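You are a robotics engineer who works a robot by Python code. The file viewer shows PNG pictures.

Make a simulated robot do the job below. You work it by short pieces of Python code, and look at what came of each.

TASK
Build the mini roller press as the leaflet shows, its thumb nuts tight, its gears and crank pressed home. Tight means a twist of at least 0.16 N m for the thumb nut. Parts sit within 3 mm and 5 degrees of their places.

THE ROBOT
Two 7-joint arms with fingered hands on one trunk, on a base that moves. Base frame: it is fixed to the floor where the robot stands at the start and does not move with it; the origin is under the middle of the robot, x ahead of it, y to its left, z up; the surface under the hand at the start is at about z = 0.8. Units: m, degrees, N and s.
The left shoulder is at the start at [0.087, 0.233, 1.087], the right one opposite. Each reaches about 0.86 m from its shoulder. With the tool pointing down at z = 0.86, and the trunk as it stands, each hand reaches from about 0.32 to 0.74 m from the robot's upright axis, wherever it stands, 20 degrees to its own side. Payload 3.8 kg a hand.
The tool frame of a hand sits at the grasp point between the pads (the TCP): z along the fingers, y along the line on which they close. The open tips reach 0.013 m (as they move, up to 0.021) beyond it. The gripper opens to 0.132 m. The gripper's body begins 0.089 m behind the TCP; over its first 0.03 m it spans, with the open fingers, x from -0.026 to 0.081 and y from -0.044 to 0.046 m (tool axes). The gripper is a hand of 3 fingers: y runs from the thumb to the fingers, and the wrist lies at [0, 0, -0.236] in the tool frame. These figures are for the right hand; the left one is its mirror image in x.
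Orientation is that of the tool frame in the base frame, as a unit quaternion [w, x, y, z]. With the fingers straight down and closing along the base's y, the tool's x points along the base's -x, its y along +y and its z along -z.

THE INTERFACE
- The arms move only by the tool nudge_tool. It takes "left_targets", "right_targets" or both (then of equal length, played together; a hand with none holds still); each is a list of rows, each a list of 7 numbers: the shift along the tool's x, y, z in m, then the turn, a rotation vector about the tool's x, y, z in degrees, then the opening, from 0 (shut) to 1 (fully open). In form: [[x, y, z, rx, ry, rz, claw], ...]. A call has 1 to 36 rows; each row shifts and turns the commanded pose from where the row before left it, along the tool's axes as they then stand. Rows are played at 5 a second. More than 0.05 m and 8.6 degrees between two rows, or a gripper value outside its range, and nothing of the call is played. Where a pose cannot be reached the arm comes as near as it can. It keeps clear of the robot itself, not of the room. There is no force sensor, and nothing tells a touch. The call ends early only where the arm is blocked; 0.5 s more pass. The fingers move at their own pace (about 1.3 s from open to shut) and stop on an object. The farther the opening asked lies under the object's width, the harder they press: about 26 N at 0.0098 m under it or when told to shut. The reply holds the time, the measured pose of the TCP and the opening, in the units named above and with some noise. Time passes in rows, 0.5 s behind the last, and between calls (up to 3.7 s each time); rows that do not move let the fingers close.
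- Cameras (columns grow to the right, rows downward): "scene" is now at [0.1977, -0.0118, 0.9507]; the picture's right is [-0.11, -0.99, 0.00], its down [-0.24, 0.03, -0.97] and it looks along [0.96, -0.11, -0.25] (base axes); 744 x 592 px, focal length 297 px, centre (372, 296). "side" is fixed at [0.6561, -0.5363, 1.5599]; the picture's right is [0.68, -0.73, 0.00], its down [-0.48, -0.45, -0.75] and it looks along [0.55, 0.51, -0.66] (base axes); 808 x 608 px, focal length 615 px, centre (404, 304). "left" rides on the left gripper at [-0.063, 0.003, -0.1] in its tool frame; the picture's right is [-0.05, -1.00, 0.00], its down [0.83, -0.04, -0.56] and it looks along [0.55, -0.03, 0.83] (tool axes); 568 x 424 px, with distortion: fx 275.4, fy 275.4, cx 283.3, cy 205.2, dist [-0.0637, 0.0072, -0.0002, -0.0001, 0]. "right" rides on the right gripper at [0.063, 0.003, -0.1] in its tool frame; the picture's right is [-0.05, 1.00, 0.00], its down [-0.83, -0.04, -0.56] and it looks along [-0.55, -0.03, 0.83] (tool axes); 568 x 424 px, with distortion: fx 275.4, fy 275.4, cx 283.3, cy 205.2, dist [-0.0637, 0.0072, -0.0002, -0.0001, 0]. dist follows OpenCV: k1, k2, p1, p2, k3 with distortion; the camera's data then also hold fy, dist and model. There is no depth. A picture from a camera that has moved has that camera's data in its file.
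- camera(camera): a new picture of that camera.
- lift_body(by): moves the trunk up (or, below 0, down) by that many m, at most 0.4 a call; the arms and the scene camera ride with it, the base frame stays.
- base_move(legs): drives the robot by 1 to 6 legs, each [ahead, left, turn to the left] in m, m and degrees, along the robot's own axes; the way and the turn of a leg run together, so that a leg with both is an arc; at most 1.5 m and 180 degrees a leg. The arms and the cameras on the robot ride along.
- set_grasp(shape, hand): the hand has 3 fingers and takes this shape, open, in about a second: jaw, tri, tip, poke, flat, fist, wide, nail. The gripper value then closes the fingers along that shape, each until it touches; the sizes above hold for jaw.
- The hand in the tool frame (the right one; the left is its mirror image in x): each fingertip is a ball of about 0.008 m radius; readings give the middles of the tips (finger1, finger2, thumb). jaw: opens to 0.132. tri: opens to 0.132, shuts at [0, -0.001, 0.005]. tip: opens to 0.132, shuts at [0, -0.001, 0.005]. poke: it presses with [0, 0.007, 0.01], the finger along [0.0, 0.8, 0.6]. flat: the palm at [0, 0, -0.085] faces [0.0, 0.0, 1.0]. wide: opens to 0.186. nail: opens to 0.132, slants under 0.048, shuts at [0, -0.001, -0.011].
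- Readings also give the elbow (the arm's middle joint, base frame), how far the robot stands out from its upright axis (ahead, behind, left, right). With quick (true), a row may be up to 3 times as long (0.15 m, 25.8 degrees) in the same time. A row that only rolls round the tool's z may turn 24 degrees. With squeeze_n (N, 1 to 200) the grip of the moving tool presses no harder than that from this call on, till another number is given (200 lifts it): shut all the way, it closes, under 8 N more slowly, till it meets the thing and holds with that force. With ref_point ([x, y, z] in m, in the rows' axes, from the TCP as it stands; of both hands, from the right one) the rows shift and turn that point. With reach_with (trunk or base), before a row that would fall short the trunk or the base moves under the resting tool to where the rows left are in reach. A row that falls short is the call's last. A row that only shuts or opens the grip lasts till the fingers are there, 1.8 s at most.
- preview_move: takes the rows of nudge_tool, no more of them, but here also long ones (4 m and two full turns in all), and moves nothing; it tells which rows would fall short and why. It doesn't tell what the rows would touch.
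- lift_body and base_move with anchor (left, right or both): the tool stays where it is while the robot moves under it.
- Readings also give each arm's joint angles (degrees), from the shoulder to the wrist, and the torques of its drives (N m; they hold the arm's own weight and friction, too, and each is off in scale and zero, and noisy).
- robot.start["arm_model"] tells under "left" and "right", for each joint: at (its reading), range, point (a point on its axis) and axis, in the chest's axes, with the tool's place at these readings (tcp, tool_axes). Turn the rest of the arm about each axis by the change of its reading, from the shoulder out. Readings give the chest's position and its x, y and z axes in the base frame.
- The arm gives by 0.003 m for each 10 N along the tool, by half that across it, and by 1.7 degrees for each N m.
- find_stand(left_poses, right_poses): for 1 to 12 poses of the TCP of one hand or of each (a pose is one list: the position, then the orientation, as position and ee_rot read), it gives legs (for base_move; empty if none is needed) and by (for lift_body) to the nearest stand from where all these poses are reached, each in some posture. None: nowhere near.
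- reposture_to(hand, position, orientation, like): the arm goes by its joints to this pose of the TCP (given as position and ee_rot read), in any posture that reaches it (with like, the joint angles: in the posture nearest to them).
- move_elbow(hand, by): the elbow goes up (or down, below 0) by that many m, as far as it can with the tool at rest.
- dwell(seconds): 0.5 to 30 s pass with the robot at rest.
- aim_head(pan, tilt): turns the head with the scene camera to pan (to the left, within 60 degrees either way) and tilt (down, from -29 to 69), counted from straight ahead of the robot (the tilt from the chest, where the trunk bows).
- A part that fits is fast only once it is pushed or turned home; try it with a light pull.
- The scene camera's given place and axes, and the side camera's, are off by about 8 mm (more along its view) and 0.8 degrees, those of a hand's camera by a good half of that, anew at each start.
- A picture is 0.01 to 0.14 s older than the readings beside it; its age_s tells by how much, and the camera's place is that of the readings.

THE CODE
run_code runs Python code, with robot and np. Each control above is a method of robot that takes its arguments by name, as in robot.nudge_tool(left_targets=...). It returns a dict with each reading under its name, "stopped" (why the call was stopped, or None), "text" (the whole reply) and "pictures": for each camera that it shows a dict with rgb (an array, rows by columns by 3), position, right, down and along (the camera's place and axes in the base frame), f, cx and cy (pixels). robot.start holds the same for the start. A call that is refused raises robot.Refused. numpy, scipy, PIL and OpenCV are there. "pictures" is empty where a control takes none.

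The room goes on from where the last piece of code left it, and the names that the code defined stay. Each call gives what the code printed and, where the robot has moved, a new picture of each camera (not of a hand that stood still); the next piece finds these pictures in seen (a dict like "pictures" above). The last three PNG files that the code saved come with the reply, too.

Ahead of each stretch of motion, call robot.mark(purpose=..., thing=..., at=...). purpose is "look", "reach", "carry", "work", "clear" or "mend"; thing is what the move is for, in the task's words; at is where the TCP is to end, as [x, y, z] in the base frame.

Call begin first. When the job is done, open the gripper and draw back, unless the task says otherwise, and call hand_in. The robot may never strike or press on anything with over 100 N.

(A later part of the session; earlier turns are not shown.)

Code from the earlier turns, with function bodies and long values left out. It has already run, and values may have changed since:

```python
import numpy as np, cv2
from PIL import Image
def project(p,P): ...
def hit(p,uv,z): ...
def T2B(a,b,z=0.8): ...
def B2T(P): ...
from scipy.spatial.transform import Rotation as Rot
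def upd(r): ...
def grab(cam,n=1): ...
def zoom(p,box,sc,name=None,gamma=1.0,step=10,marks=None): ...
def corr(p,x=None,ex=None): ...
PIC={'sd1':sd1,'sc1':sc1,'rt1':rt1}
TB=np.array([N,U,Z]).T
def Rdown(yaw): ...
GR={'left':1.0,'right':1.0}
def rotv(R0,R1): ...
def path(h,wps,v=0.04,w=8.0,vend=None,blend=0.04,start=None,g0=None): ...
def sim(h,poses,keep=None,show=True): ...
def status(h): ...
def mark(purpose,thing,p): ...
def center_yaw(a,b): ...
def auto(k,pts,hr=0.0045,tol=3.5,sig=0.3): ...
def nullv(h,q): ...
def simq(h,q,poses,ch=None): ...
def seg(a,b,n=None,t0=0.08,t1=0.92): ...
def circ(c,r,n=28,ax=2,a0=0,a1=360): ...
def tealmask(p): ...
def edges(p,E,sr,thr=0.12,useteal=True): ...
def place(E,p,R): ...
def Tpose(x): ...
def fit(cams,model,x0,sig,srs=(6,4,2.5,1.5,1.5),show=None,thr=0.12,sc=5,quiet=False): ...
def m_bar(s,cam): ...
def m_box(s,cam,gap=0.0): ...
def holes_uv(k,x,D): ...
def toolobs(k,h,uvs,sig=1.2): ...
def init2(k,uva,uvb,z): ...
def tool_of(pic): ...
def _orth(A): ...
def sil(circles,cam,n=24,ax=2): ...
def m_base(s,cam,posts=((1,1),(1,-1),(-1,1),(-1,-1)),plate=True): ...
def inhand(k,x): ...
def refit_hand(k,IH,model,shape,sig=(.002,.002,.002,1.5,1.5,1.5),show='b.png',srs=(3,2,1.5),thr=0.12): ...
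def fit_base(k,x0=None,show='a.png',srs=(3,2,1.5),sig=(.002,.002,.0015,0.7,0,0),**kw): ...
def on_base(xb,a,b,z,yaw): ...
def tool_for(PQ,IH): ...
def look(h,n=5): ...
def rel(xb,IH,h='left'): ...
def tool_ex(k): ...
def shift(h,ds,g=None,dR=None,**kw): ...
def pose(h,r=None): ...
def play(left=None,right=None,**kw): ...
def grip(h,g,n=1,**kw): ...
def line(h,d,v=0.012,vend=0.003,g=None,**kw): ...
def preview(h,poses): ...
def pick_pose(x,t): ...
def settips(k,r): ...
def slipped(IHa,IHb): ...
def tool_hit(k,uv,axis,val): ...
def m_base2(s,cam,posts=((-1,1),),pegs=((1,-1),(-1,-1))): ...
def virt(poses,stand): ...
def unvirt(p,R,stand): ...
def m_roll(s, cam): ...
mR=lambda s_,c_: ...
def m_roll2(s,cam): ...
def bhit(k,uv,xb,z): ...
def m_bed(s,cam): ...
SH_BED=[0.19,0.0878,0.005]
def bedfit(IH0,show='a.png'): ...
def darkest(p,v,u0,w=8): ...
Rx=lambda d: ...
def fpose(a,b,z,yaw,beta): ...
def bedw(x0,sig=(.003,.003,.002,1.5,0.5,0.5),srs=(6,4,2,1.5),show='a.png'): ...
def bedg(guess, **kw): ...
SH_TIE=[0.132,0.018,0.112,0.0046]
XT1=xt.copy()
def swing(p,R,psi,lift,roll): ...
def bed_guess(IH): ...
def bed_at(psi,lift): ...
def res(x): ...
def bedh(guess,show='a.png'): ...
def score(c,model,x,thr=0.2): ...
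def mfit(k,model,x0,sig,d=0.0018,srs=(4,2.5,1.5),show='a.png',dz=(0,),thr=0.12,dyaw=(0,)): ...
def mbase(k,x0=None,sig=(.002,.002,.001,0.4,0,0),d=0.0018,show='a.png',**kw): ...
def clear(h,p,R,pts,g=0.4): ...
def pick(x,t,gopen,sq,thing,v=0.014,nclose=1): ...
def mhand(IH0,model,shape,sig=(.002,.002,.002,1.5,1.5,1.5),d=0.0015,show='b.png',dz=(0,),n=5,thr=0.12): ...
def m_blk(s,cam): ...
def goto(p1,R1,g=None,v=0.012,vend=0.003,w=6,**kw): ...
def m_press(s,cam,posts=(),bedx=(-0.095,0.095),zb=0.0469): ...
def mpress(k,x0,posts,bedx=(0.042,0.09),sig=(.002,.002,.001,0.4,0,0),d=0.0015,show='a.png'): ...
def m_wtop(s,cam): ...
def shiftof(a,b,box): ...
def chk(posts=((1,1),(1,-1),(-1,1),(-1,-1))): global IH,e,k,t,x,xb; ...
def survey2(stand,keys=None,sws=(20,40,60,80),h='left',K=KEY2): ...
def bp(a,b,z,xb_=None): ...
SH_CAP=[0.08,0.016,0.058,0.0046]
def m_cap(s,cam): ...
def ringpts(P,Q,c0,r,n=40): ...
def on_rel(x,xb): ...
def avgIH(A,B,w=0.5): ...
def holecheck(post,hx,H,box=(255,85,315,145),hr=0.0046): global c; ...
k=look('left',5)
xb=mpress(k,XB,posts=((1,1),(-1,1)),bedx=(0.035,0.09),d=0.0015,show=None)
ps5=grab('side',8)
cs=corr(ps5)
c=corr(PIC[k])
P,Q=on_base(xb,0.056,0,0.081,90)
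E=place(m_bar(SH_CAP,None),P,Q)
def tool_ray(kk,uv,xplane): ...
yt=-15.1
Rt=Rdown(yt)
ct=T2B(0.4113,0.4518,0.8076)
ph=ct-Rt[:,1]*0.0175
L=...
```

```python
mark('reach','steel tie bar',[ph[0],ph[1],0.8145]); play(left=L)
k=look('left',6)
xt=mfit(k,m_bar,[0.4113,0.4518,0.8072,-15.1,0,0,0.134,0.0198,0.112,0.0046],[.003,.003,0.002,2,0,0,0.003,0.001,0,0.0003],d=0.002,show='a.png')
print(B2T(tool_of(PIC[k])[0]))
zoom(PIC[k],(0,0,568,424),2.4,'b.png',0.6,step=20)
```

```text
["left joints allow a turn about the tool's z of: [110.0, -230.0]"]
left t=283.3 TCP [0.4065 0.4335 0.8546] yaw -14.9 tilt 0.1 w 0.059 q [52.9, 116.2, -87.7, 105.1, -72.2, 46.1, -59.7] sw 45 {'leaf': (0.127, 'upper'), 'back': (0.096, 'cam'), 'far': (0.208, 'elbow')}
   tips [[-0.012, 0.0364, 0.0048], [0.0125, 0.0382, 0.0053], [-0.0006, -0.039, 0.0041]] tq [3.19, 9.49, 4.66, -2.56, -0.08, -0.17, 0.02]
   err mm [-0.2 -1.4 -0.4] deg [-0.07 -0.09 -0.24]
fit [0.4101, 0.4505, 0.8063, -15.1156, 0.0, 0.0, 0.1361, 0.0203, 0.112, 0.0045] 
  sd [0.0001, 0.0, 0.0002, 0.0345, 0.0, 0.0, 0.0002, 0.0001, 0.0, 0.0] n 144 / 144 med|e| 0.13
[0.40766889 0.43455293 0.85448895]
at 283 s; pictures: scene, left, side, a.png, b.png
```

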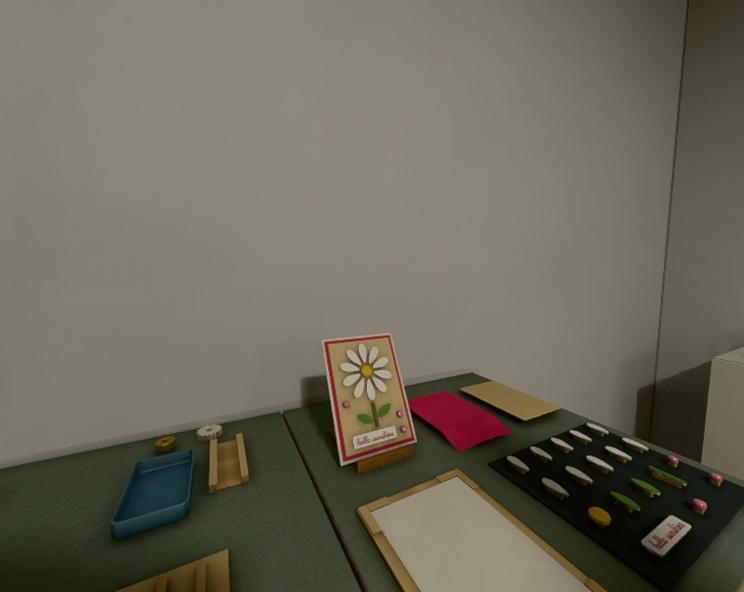

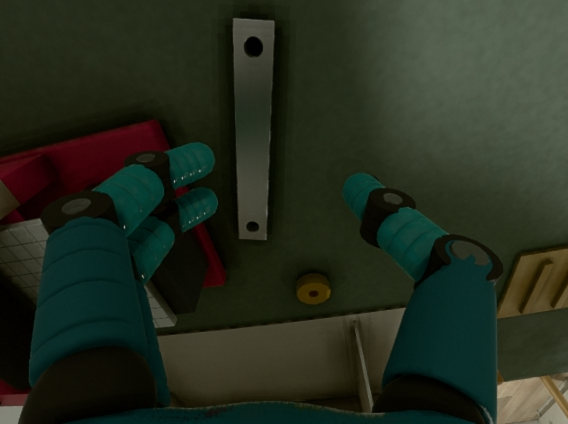

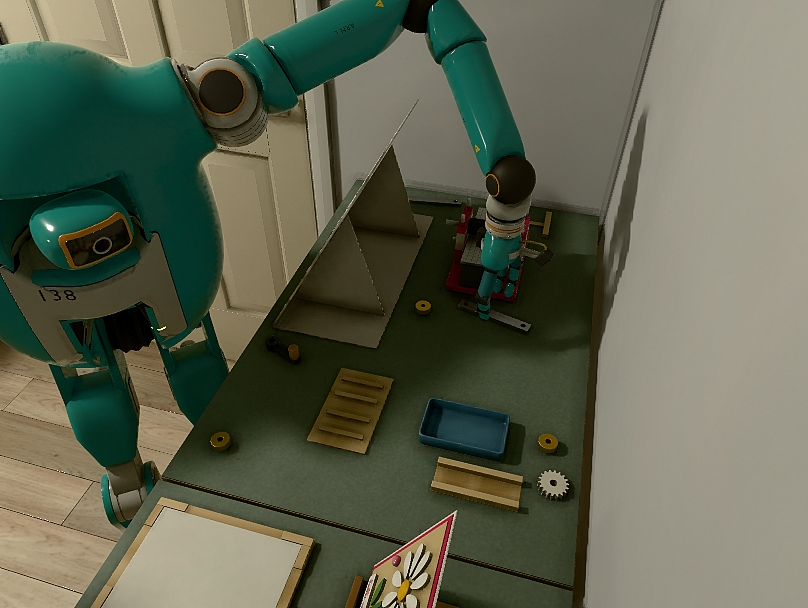

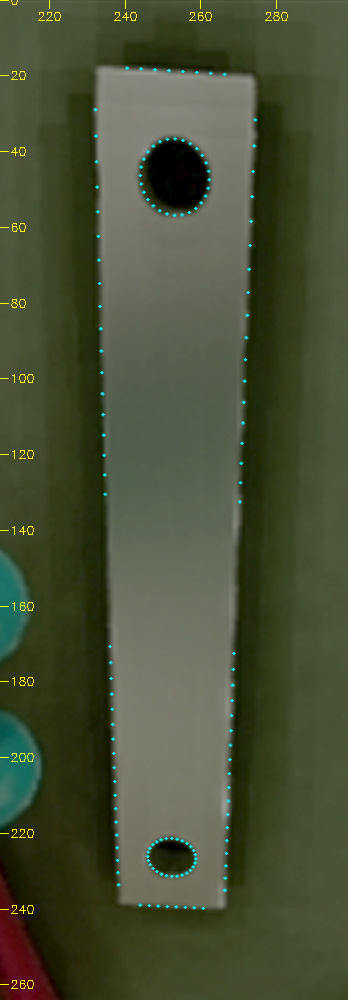

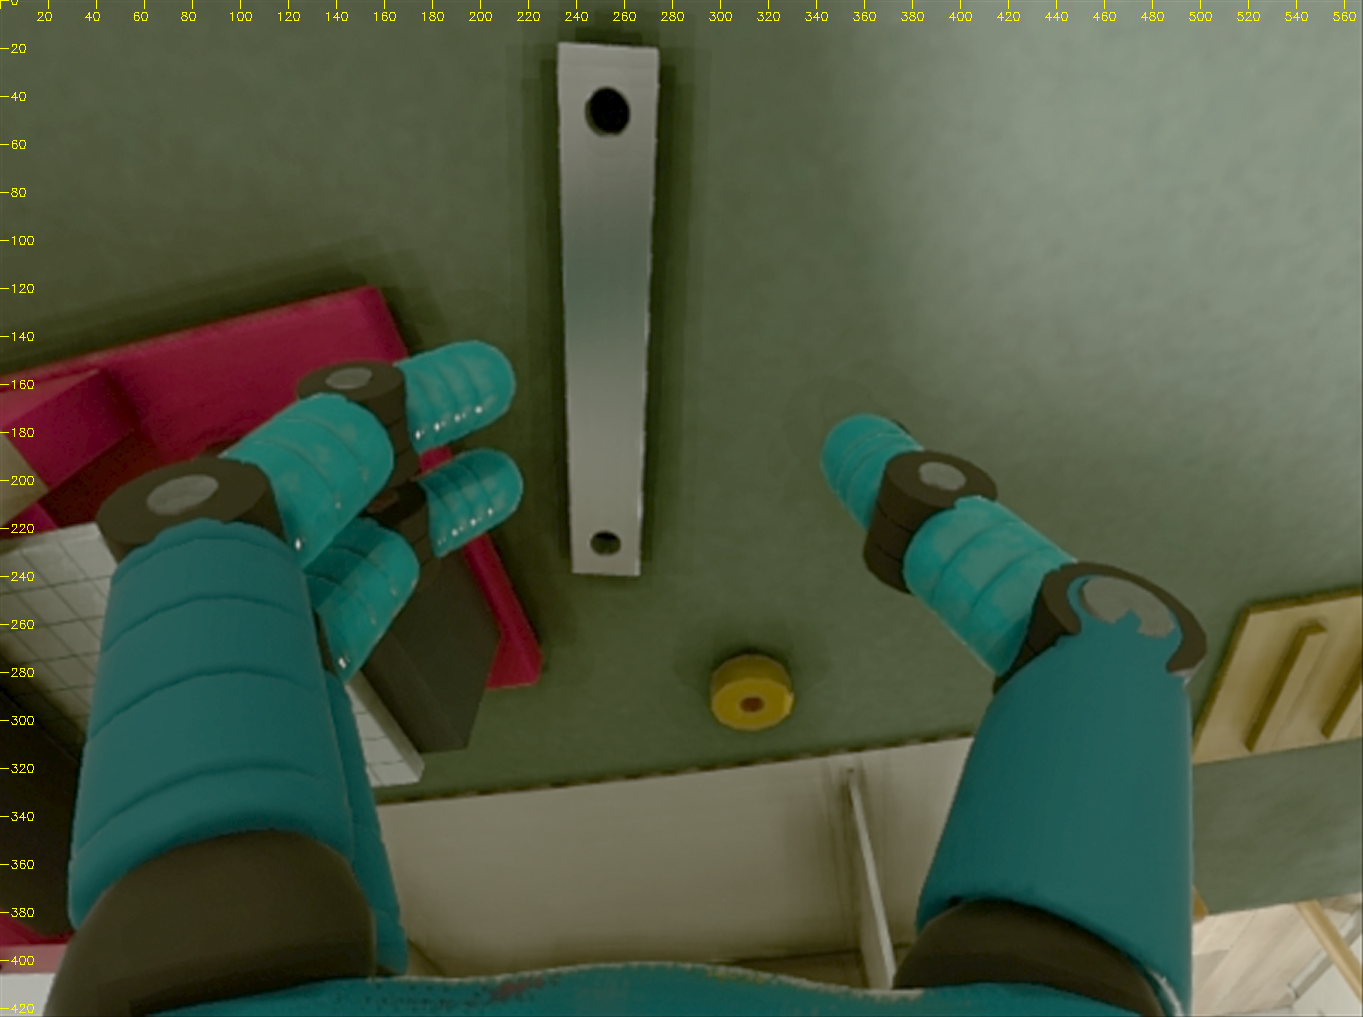

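```python
c=corr(PIC[k]); P,Q=Tpose(xt)
ims=[]
for H in(None,0.005,0.006,0.007):
    mk=None if H is None else np.vstack([ringpts(P,Q,(-0.056,0,-H),0.0045,30),ringpts(P,Q,(-0.056,0,0),0.0045,30)])
    ims.append(zoom(PIC[k],(240,212,266,242),13,None,0.5,marks=mk,step=0))
Image.fromarray(np.hstack(ims)).save('a.png')
# other views of the bar: earlier hand pictures from the side
for kk in ('lt122','lt121','lt119','lt118'):
    cc_=corr(PIC[kk]); print(kk,project(cc_,P[None]).round(0),(Q.T@(cc_['position']-P)).round(3))
ps6=grab('side',10); cs=corr(ps6); cs5=corr(ps5)
ims=[]
for H in(None,0.005,0.007):
    mk=None if H is None else project(cs5,np.array([P+Q@[xx,-0.0101,zz] for xx in np.linspace(-0.068,0.068,15) for zz in(0,-H)]))
    ims.append(zoom(ps5,(452,294,536,338),9,None,0.5,marks=mk,step=0))
Image.fromarray(np.vstack(ims)).save('b.png')
```

```text
lt122 [[286. 222.]] [-0.026  0.199  0.264]
lt121 [[259. 255.]] [-0.035  0.221  0.223]
lt119 [[282. 247.]] [-0.06   0.215  0.241]
lt118 [[1210.   48.]] [ 0.122 -0.4    0.15 ]
at 283 s; pictures: a.png, b.png
```

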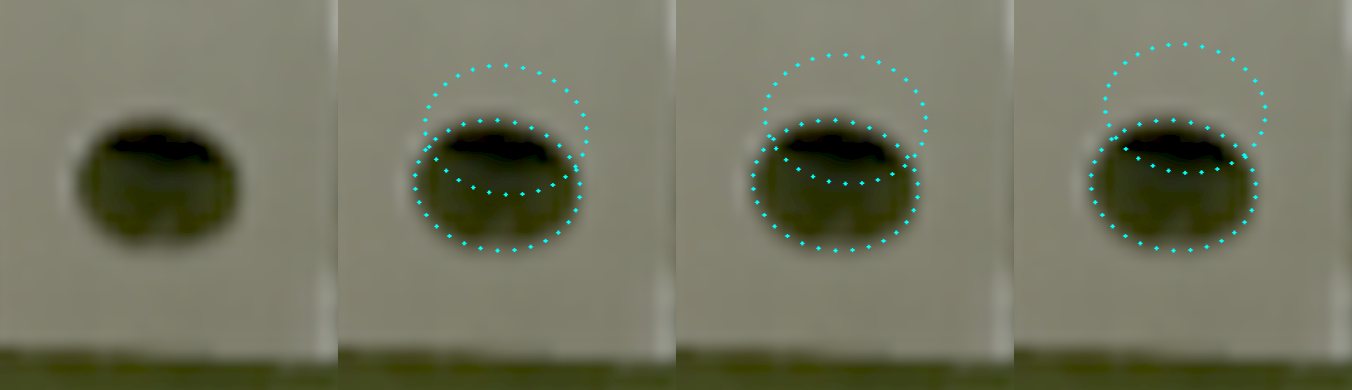

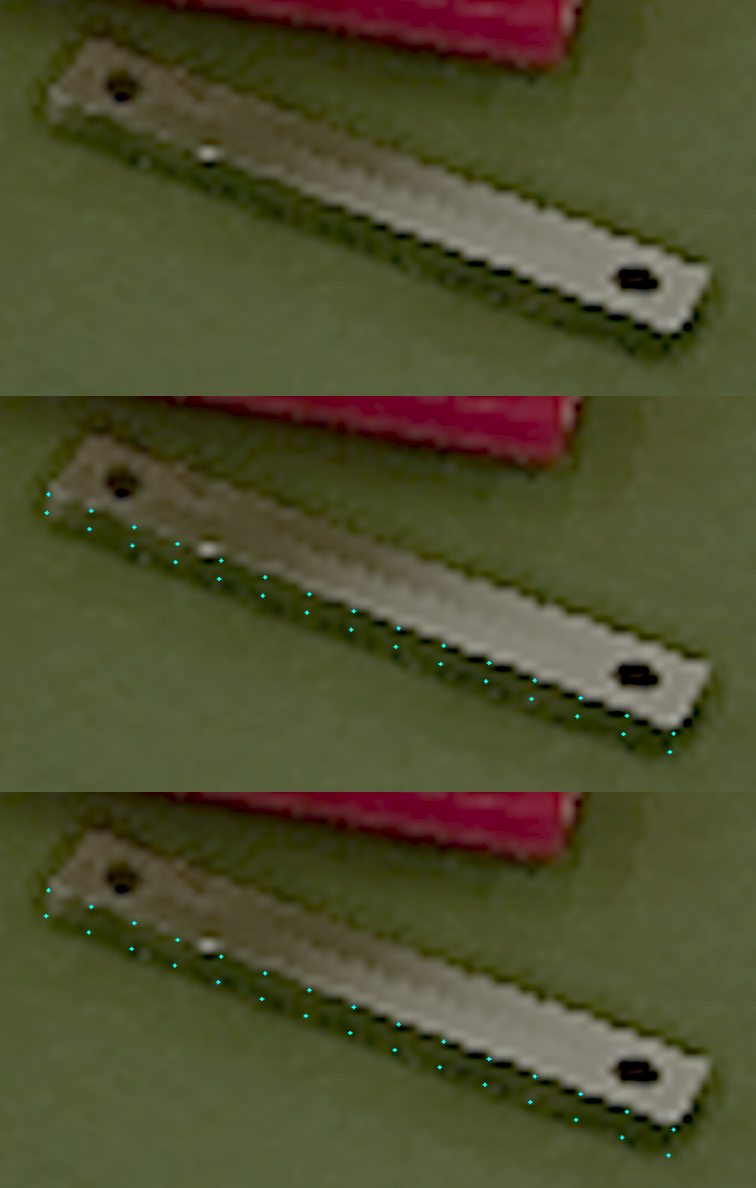

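```python
SH_TIE=[0.136,0.0202,0.112,0.0045]
p1,R1=pick_pose(xt,(0,0.016,0.0080))
L=path('left',[(p1,R1,0.455)],v=0.014,vend=0.003)
mark('reach','steel tie bar',p1)
play(left=L+[(p1,R1,g_) for g_ in(0.36,0.26,0.175)],squeeze_n=12)
k=look('left',5)
x=mfit(k,m_bar,np.r_[bed_guess((np.array([0,0.001,0.008]),np.diag([-1.,1,-1])))[:4],0,0,SH_TIE],[.003,.003,0.002,2,0,0,0,0,0,0],d=0.002,show='b.png'); IH=inhand(k,x)
```

```text
["left joints allow a turn about the tool's z of: [110.0, -230.0]"]
left t=286.7 TCP [0.404  0.4354 0.8141] yaw -15.2 tilt 0.2 w 0.0236 q [49.9, 111.4, -89.6, 102.6, -73.5, 40.8, -59.2] sw 49 {'leaf': (0.115, 'upper'), 'back': (0.099, 'cam'), 'far': (0.218, 'elbow')}
   tips [[-0.012, 0.0176, 0.0045], [0.0113, 0.0186, 0.0043], [0.0, -0.0188, 0.0032]] tq [4.07, 10.04, 4.43, -1.98, 0.0, -0.19, 0.06]
   err mm [-2.   0.3 -0.2] deg [ 0.02 -0.16  0.07]
fit [0.4058, 0.4354, 0.8069, -18.385, 0.0, 0.0, 0.136, 0.0202, 0.112, 0.0045] 
  sd [0.0, 0.0, 0.0001, 0.027, 0.0, 0.0, 0.0, 0.0, 0.0, 0.0] n 139 / 144 med|e| 0.11
in hand t [1.1 0.8 7.9] rot [-0.2   0.08  3.37]
at 287 s; pictures: scene, left, side, b.png
```

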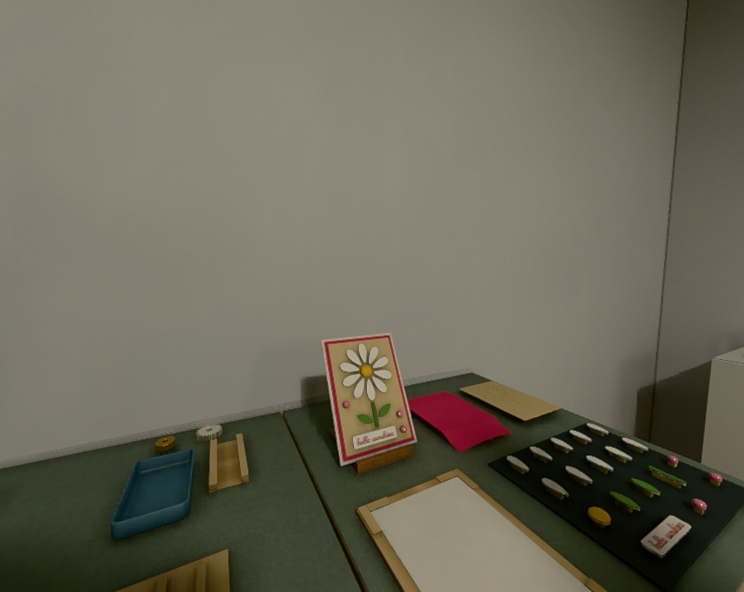

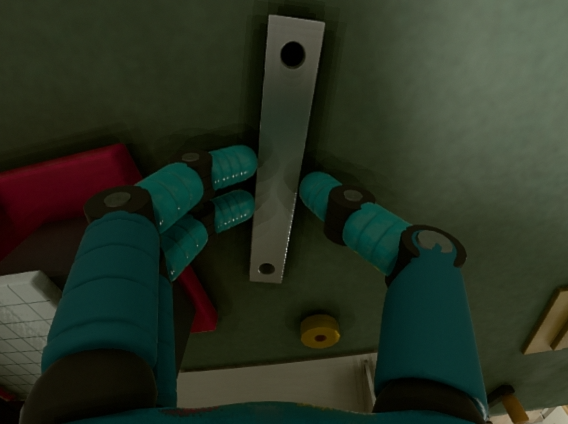

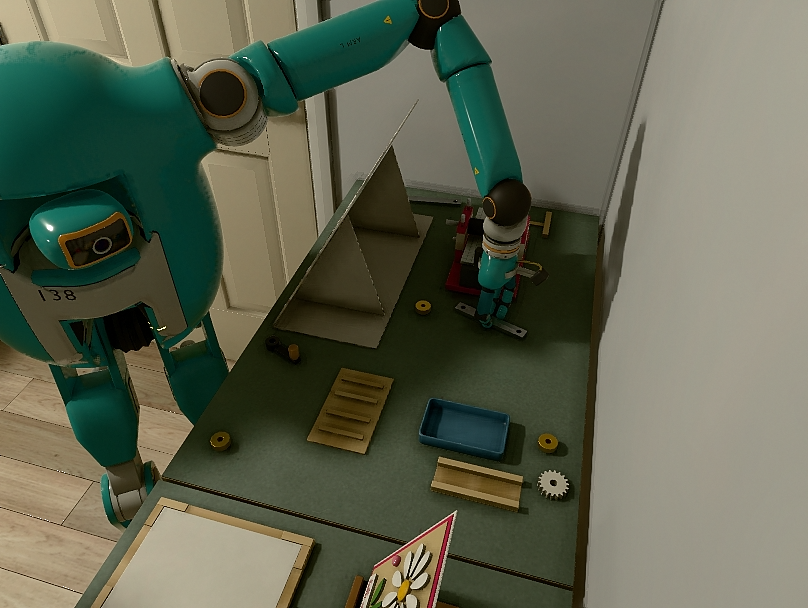

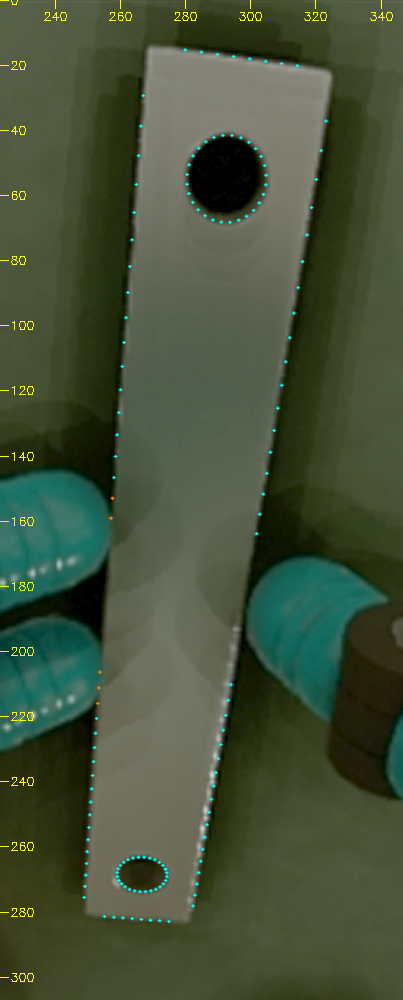

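```python
p,R=pose('left'); R2=R@Rot.from_euler('z',1.5,degrees=True).as_matrix(); pd=p+R@[0.001,0,0.0024]
mark('carry','steel tie bar',T2B(0.375,0.5806,0.915))
play(left=[(pd,R2,0.175),(pd,R2,0.175),(pd,R2,0),(pd+[0,0,0.004],R2,0),(pd+[0,0,0.012],R2,0)],squeeze_n=6)
k=look('left',2)
x=mfit(k,m_bar,np.r_[bed_guess((np.array([0,0,0.008]),np.diag([-1.,1,-1])))[:4],0,0,SH_TIE],[.003,.003,0.003,2,3,0,0,0,0,0],d=0.001,dz=(0,-0.004,-0.009),show='b.png'); IH=inhand(k,x)
```

```text
["left joints allow a turn about the tool's z of: [110.0, -230.0]"]
left t=288.4 TCP [0.4035 0.4338 0.8245] yaw -16.5 tilt 0.1 w 0.013 q [50.2, 112.6, -88.8, 103.5, -73.4, 41.8, -60.4] sw 48 {'leaf': (0.118, 'upper'), 'back': (0.099, 'cam'), 'far': (0.216, 'elbow')}
   tips [[-0.0117, 0.0112, 0.004], [0.0126, 0.0123, 0.0034], [0.0006, -0.0113, 0.0018]] tq [4.1, 10.67, 4.46, -2.44, 0.08, -0.06, -0.05]
   err mm [-2.2 -0.8  0.1] deg [-0.11  0.   -0.03]
fit [0.4052, 0.4359, 0.8068, -18.5061, 0.0974, 0.0, 0.136, 0.0202, 0.112, 0.0045] 
  sd [0.0, 0.0, 0.0002, 0.0304, 0.1738, 0.0, 0.0, 0.0, 0.0, 0.0] n 131 / 144 med|e| 0.10
in hand t [ 0.6  0.7 16.8] rot [-0.13  0.09  1.98]
at 289 s; pictures: scene, left, side, b.png
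```

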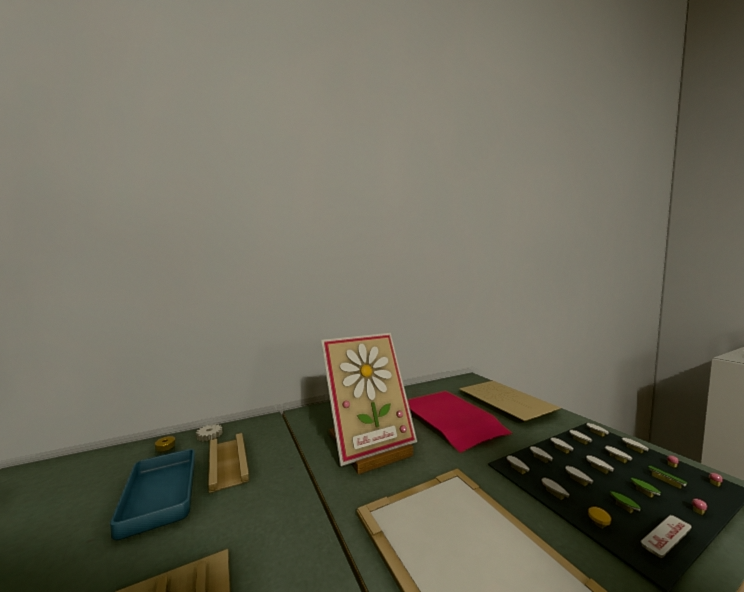

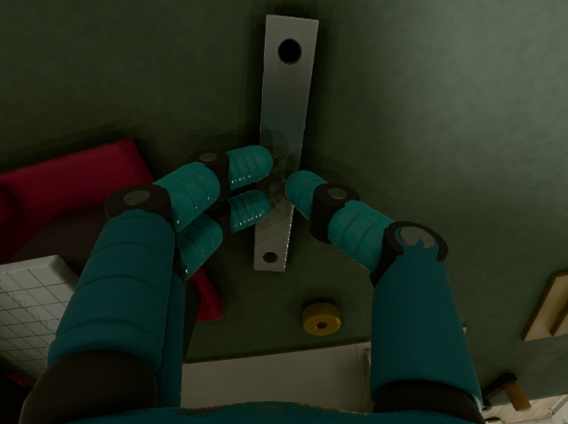

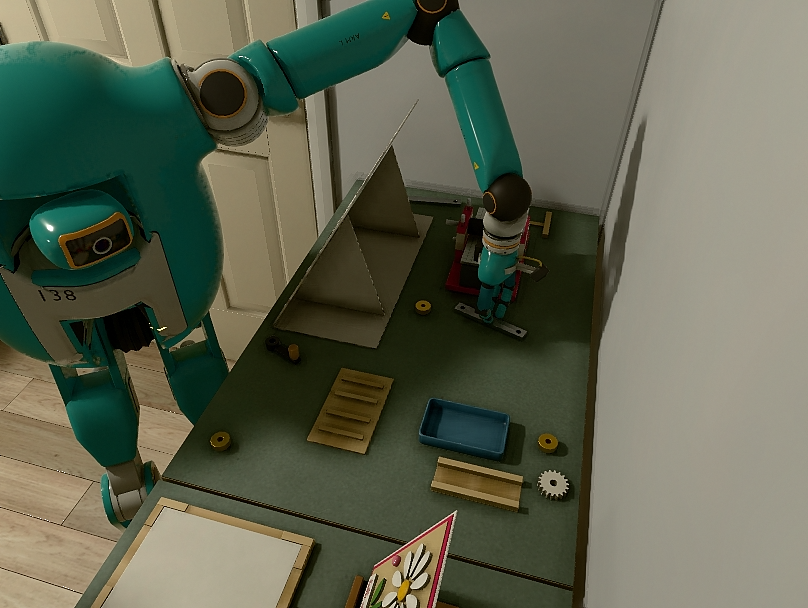

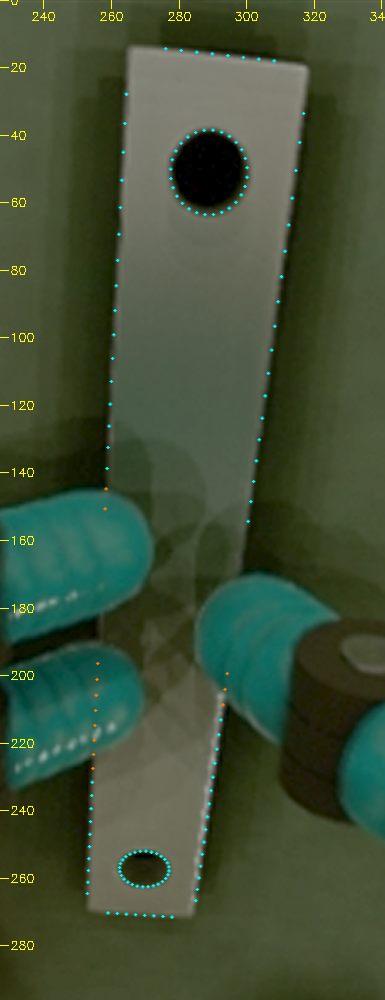

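```python
xt=x.copy(); xt[4]=0
p,R=pose('left'); Pb,Qb=Tpose(xt); Rg=Qb@np.diag([-1.,1,-1])
pa=Pb-Rg[:,1]*0.024+[0,0,0.030]
mark('mend','steel tie bar',Pb+[0,0,-0.009])
play(left=path('left',[(pa,Rg,0.55)],v=0.012,vend=0.004),squeeze_n=14)
r=upd(robot.set_grasp(shape='nail',hand='left')); GR['left']=1.0; status('left')
p,R=pose('left'); pb=Pb+[0,0,0.008]
L=[(pa,Rg,0.7),(pa,Rg,0.45),(pa+(pb-pa)*0.15,Rg,0.3),(pa+(pb-pa)*0.45,Rg,0.23),(pa+(pb-pa)*0.8,Rg,0.23),(pb,Rg,0.23)]
play(left=L)
k=look('left',5)
xt=mfit(k,m_bar,np.r_[xt[:4],0,0,SH_TIE],[.003,.003,0.003,2,0,0,0,0,0,0],d=0.0015,show='b.png'); IH=inhand(k,xt)
zoom(PIC[k],(130,110,440,290),4.4,'a.png',0.55,step=20)
```

```text
["left joints allow a turn about the tool's z of: [110.0, -230.0]"]
left t=290.3 TCP [0.3947 0.4133 0.8388] yaw -18.7 tilt 0.3 w 0.0712 q [51.4, 113.4, -86.2, 107.2, -76.6, 44.6, -57.1] sw 45 {'leaf': (0.12, 'upper'), 'back': (0.109, 'cam'), 'far': (0.215, 'elbow')}
   tips [[-0.0114, 0.0425, 0.0066], [0.0117, 0.0434, 0.0064], [0.0001, -0.045, 0.0036]] tq [4.3, 10.3, 4.79, -2.21, 0.07, -0.04, -0.04]
   err mm [-2.9  0.1  2. ] deg [ 0.1  -0.24  0.18]
left t=291.2 TCP [0.3948 0.4134 0.8387] yaw -18.7 tilt 0.3 w 0.1315 q [51.4, 113.4, -86.2, 107.2, -76.5, 44.6, -57.1] sw 45 {'leaf': (0.12, 'upper'), 'back': (0.109, 'cam'), 'far': (0.215, 'elbow')}
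   tips [[-0.0123, 0.0732, 0.0047], [0.0127, 0.073, 0.0051], [-0.0002, -0.0748, 0.0038]] tq [3.94, 9.76, 4.83, -2.03, 0.0, -0.06, -0.01]
["left joints allow a turn about the tool's z of: [110.0, -230.0]"]
left t=293.9 TCP [0.4054 0.4344 0.8128] yaw -18.7 tilt 0.3 w 0.0317 q [48.9, 111.0, -88.5, 102.1, -73.2, 41.3, -63.1] sw 49 {'leaf': (0.113, 'upper'), 'back': (0.098, 'cam'), 'far': (0.219, 'elbow')}
   tips [[-0.0121, 0.0228, -0.0108], [0.012, 0.0229, -0.0107], [-0.0011, -0.0246, -0.012]] tq [3.33, 11.3, 4.11, -1.87, -0.07, -0.07, 0.06]
   err mm [ 0.3 -1.5 -2. ] deg [-0.02  0.32  0.18]
fit [0.4049, 0.4348, 0.8072, -18.5206, 0.0, 0.0, 0.136, 0.0202, 0.112, 0.0045] 
  sd [0.0, 0.0, 0.0001, 0.0263, 0.0, 0.0, 0.0, 0.0, 0.0, 0.0] n 144 / 144 med|e| 0.09
in hand t [ 1.6 -1.   6.9] rot [-0.07 -0.32 -0.28]
at 294 s; pictures: scene, left, side, b.png, a.png
```

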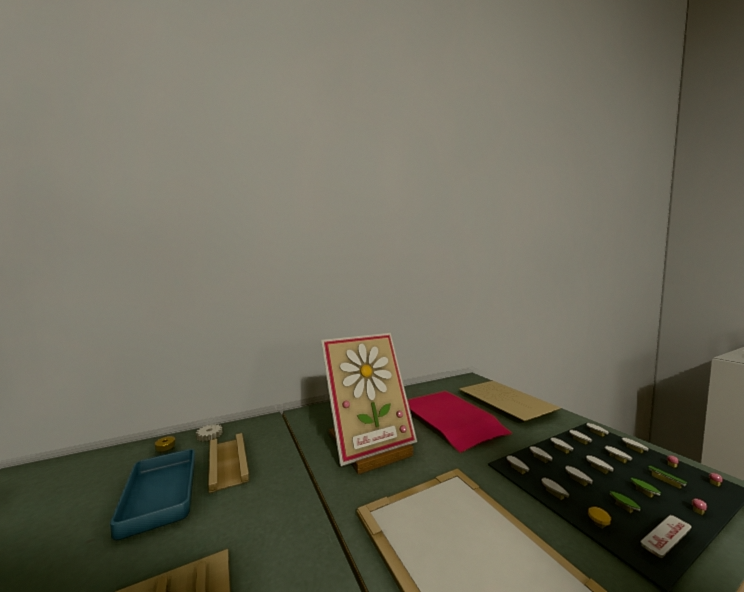

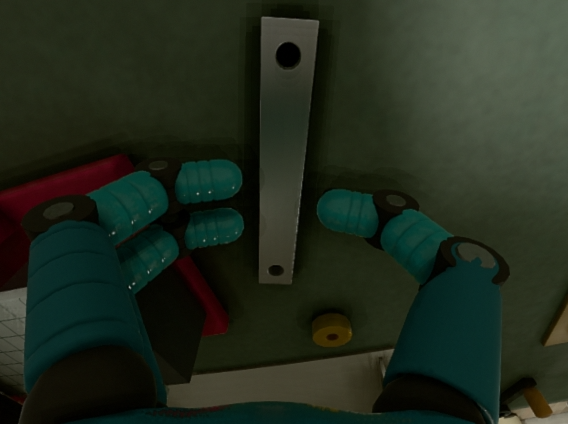

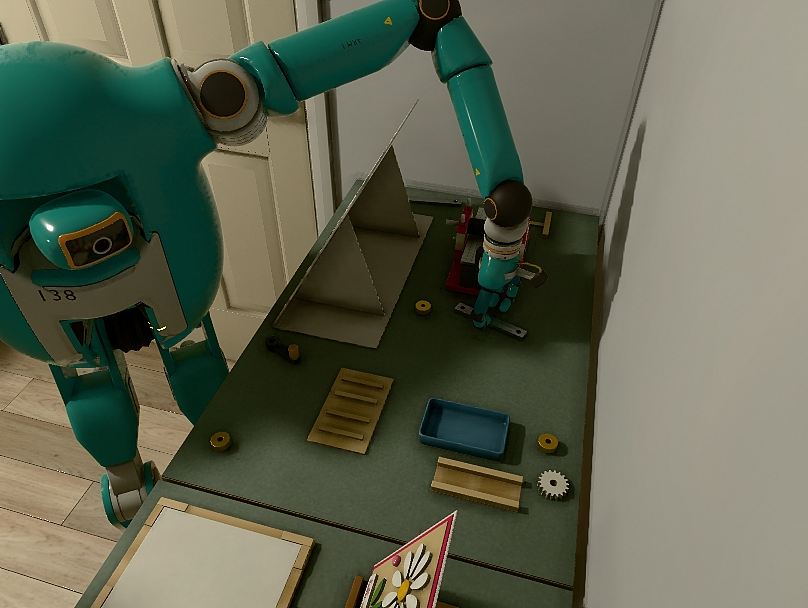

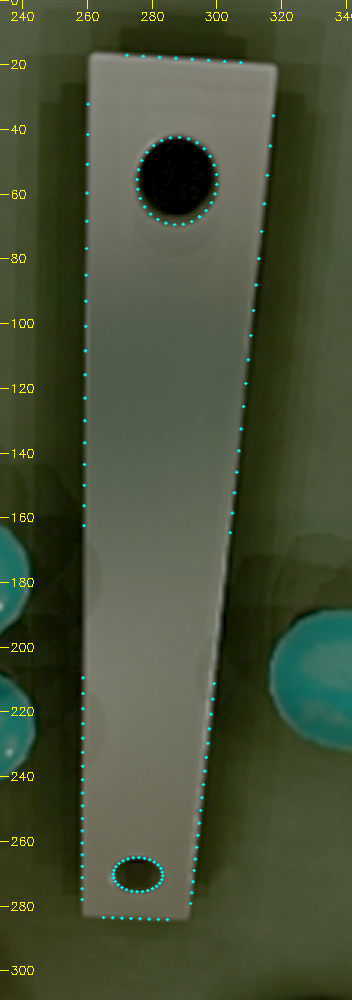

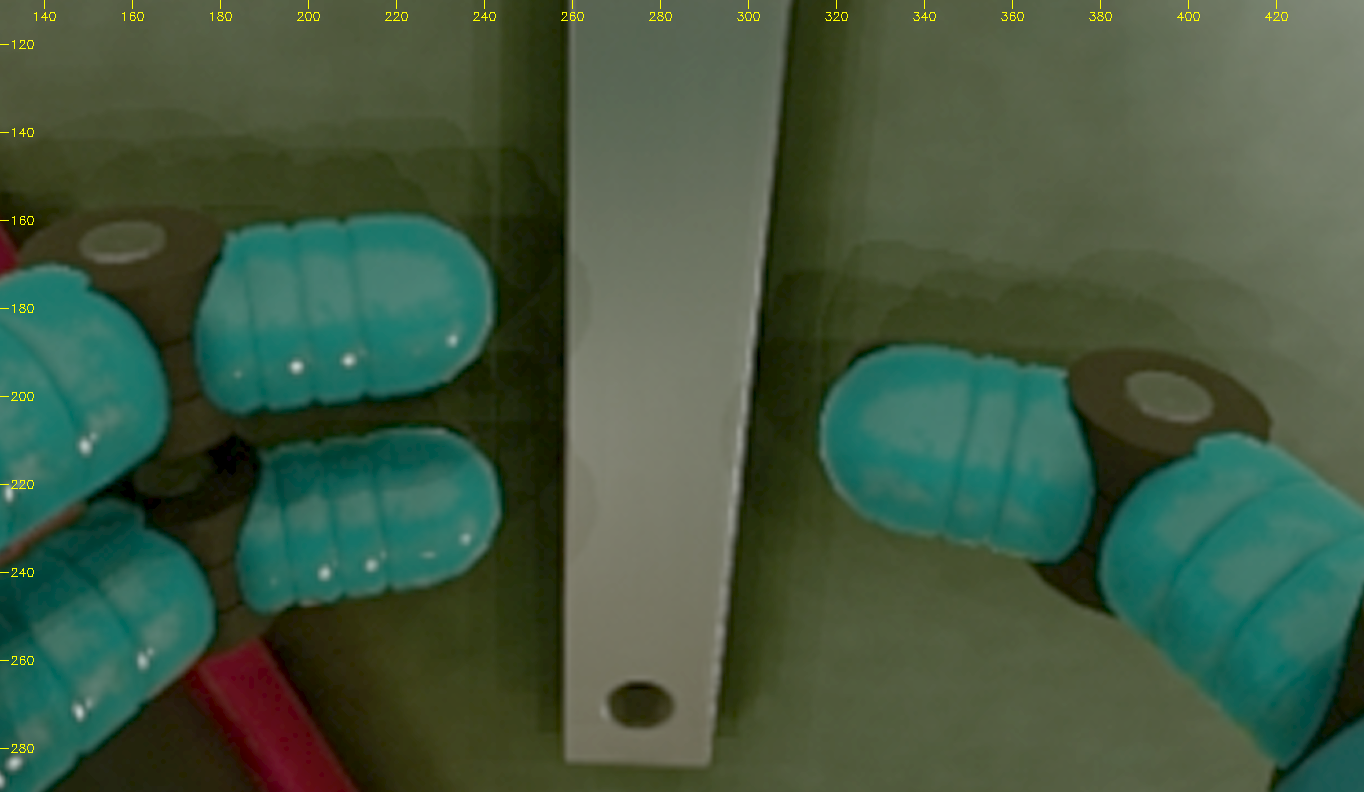

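```python
p1,R1=pick_pose(xt,(0,0,-0.0095))
mark('reach','steel tie bar',p1)
play(left=path('left',[(p1,R1,0.23)],v=0.007,vend=0.002))
k=look('left',3); x=fit([corr(PIC[k])],m_bar,np.r_[bed_guess((np.array([0,0,-0.009]),np.diag([-1.,1,-1])))[:4],0,0,SH_TIE],[.003,.003,0.003,2,0,0,0,0,0,0],srs=(6,4,2.5,1.5),quiet=True); IH=inhand(k,x)
r=upd(robot.nudge_tool(left_targets=[[0,0,0,0,0,0,0]],squeeze_n=5)); GR['left']=0; status('left')
k=look('left',3); x=fit([corr(PIC[k])],m_bar,np.r_[bed_guess(IH)[:4],0,0,SH_TIE],[.003,.003,0.003,2,0,0,0,0,0,0],srs=(6,4,2.5,1.5),show='b.png'); IH=inhand(k,x)
zoom(PIC[k],(130,110,440,290),4.4,'a.png',0.55,step=20)
```

```text
["left joints allow a turn about the tool's z of: [110.0, -230.0]"]
left t=295.7 TCP [0.4043 0.4344 0.7975] yaw -18.3 tilt 0.3 w 0.0306 q [47.6, 109.1, -89.1, 101.4, -74.9, 39.0, -61.0] sw 50 {'leaf': (0.108, 'upper'), 'back': (0.099, 'cam'), 'far': (0.222, 'elbow')}
   tips [[-0.0121, 0.0228, -0.0108], [0.012, 0.0229, -0.0107], [0.0, -0.0238, -0.0122]] tq [3.38, 11.46, 3.91, -2.45, 0.01, -0.07, -0.01]
   err mm [-0.6 -0.4 -0.2] deg [-0.25  0.06 -0.24]
in hand t [ 0.4 -0.5 -9.6] rot [ 0.22 -0.01  0.21]
left t=296.4 TCP [0.4045 0.4348 0.7977] yaw -18.3 tilt 0.2 w 0.0187 q [47.6, 109.2, -89.2, 101.4, -74.8, 38.8, -61.2] sw 50 {'leaf': (0.108, 'upper'), 'back': (0.099, 'cam'), 'far': (0.222, 'elbow')}
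   tips [[-0.0111, 0.0163, -0.0106], [0.0118, 0.0161, -0.0107], [0.001, -0.0186, -0.0119]] tq [3.92, 11.03, 4.37, -1.96, 0.15, -0.12, -0.03]
fit [0.4046, 0.4357, 0.8074, -18.4987, 0.0, 0.0, 0.136, 0.0202, 0.112, 0.0045] 
  sd [0.0, 0.0, 0.0001, 0.0242, 0.0, 0.0, 0.0, 0.0, 0.0, 0.0] n 138 / 144 med|e| 0.12
in hand t [ 0.5 -1.4 -9.5] rot [0.1  0.05 0.22]
at 296 s; pictures: scene, left, side, b.png, a.png
```

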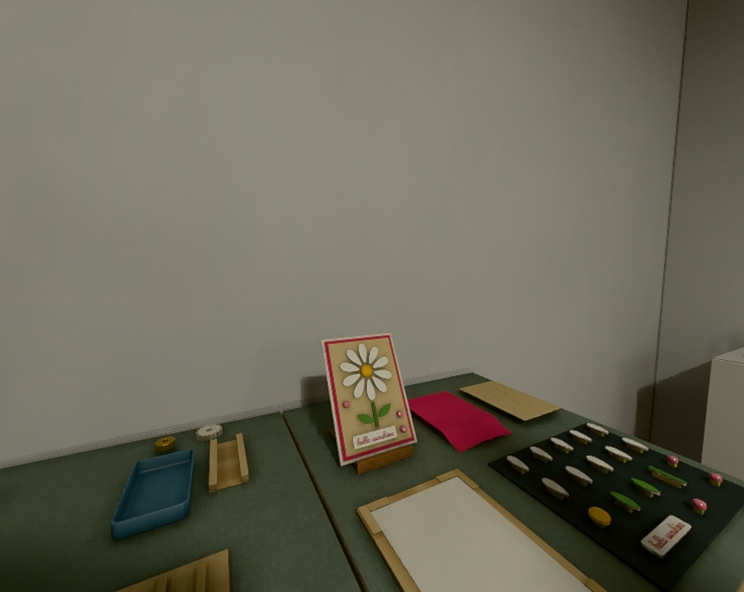

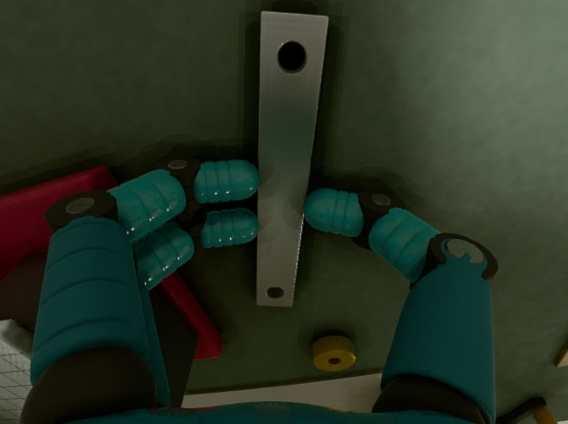

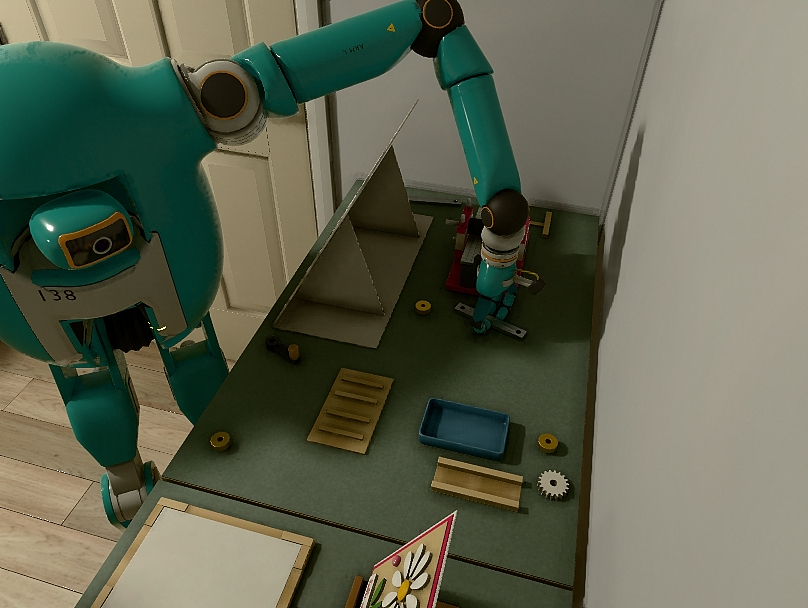

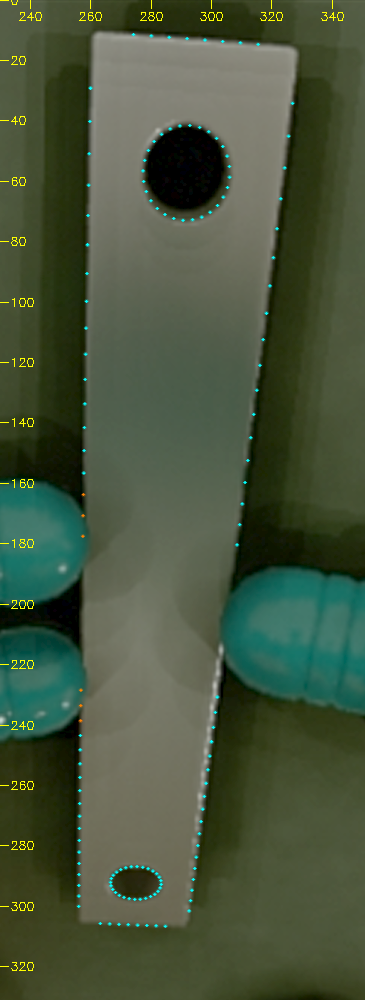

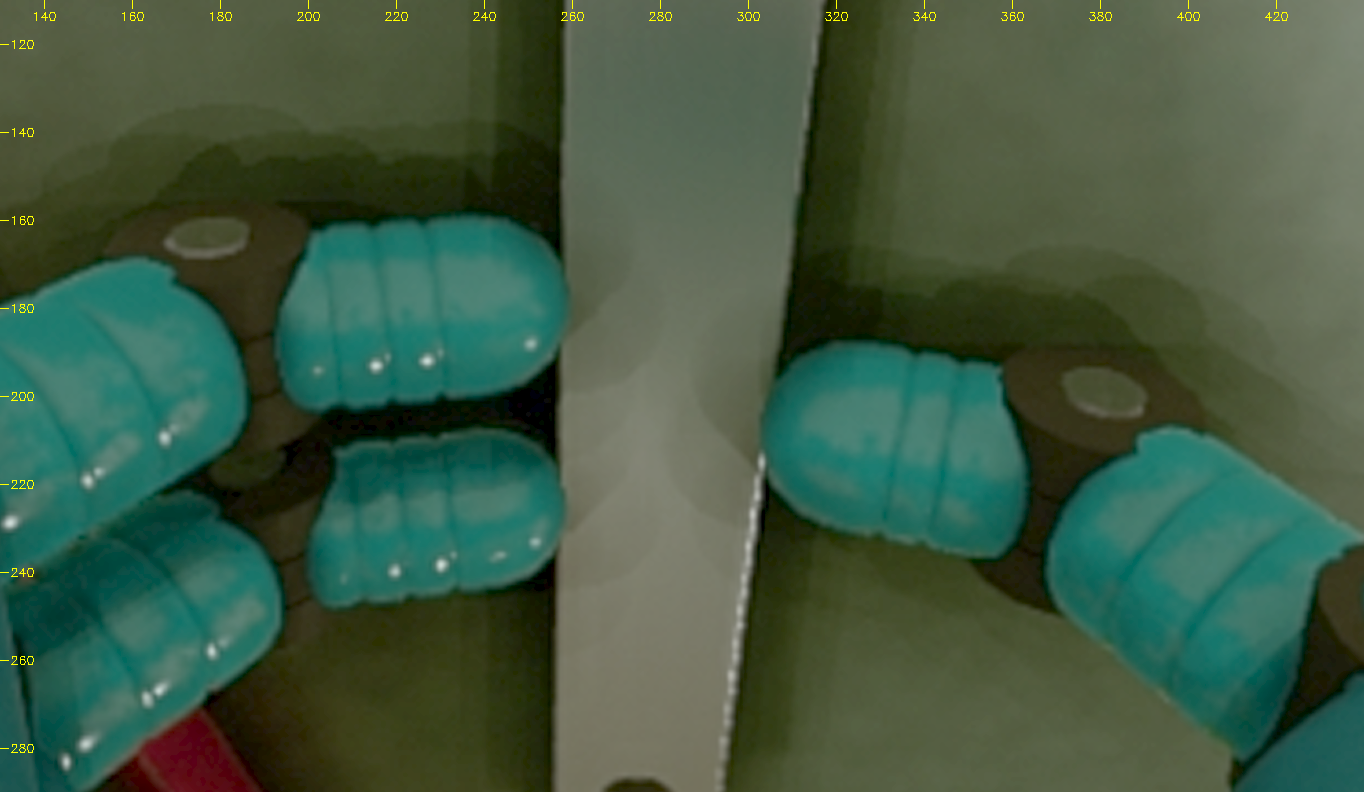

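```python
mark('carry','steel tie bar',T2B(0.375,0.5806,0.90))
shift('left',[(0,0,0.008),(0,0,0.008)])
k=look('left',2)
IH0=IH
x=mfit(k,m_bar,np.r_[bed_guess(IH)[:6],SH_TIE],[.002,.002,0.002,2,3,0,0,0,0,0],d=0.0005,show='b.png'); IH=inhand(k,x)
```

```text
["left joints allow a turn about the tool's z of: [110.0, -230.0]"]
left t=297.3 TCP [0.4044 0.4354 0.8136] yaw -18.3 tilt 0.2 w 0.0088 q [48.2, 111.3, -88.1, 102.8, -74.1, 40.6, -61.6] sw 49 {'leaf': (0.114, 'upper'), 'back': (0.099, 'cam'), 'far': (0.218, 'elbow')}
   tips [[-0.0125, 0.0114, -0.0108], [0.012, 0.0105, -0.0115], [0.0007, -0.0148, -0.0123]] tq [4.31, 11.25, 4.72, -2.0, -0.03, 0.01, 0.05]
   err mm [-1.1 -1.5 -0.2] deg [-0.05 -0.13  0.  ]
fit [0.4045, 0.4338, 0.8133, -17.8999, 6.7684, -0.0167, 0.136, 0.0202, 0.112, 0.0045] 
  sd [0.0, 0.0, 0.0002, 0.0392, 0.2137, 0.0, 0.0, 0.0, 0.0, 0.0] n 104 / 144 med|e| 0.29
in hand t [ 0.4 -2.3 -0.1] rot [ 0.12  6.86 -0.3 ]
at 298 s; pictures: scene, left, side, b.png
```

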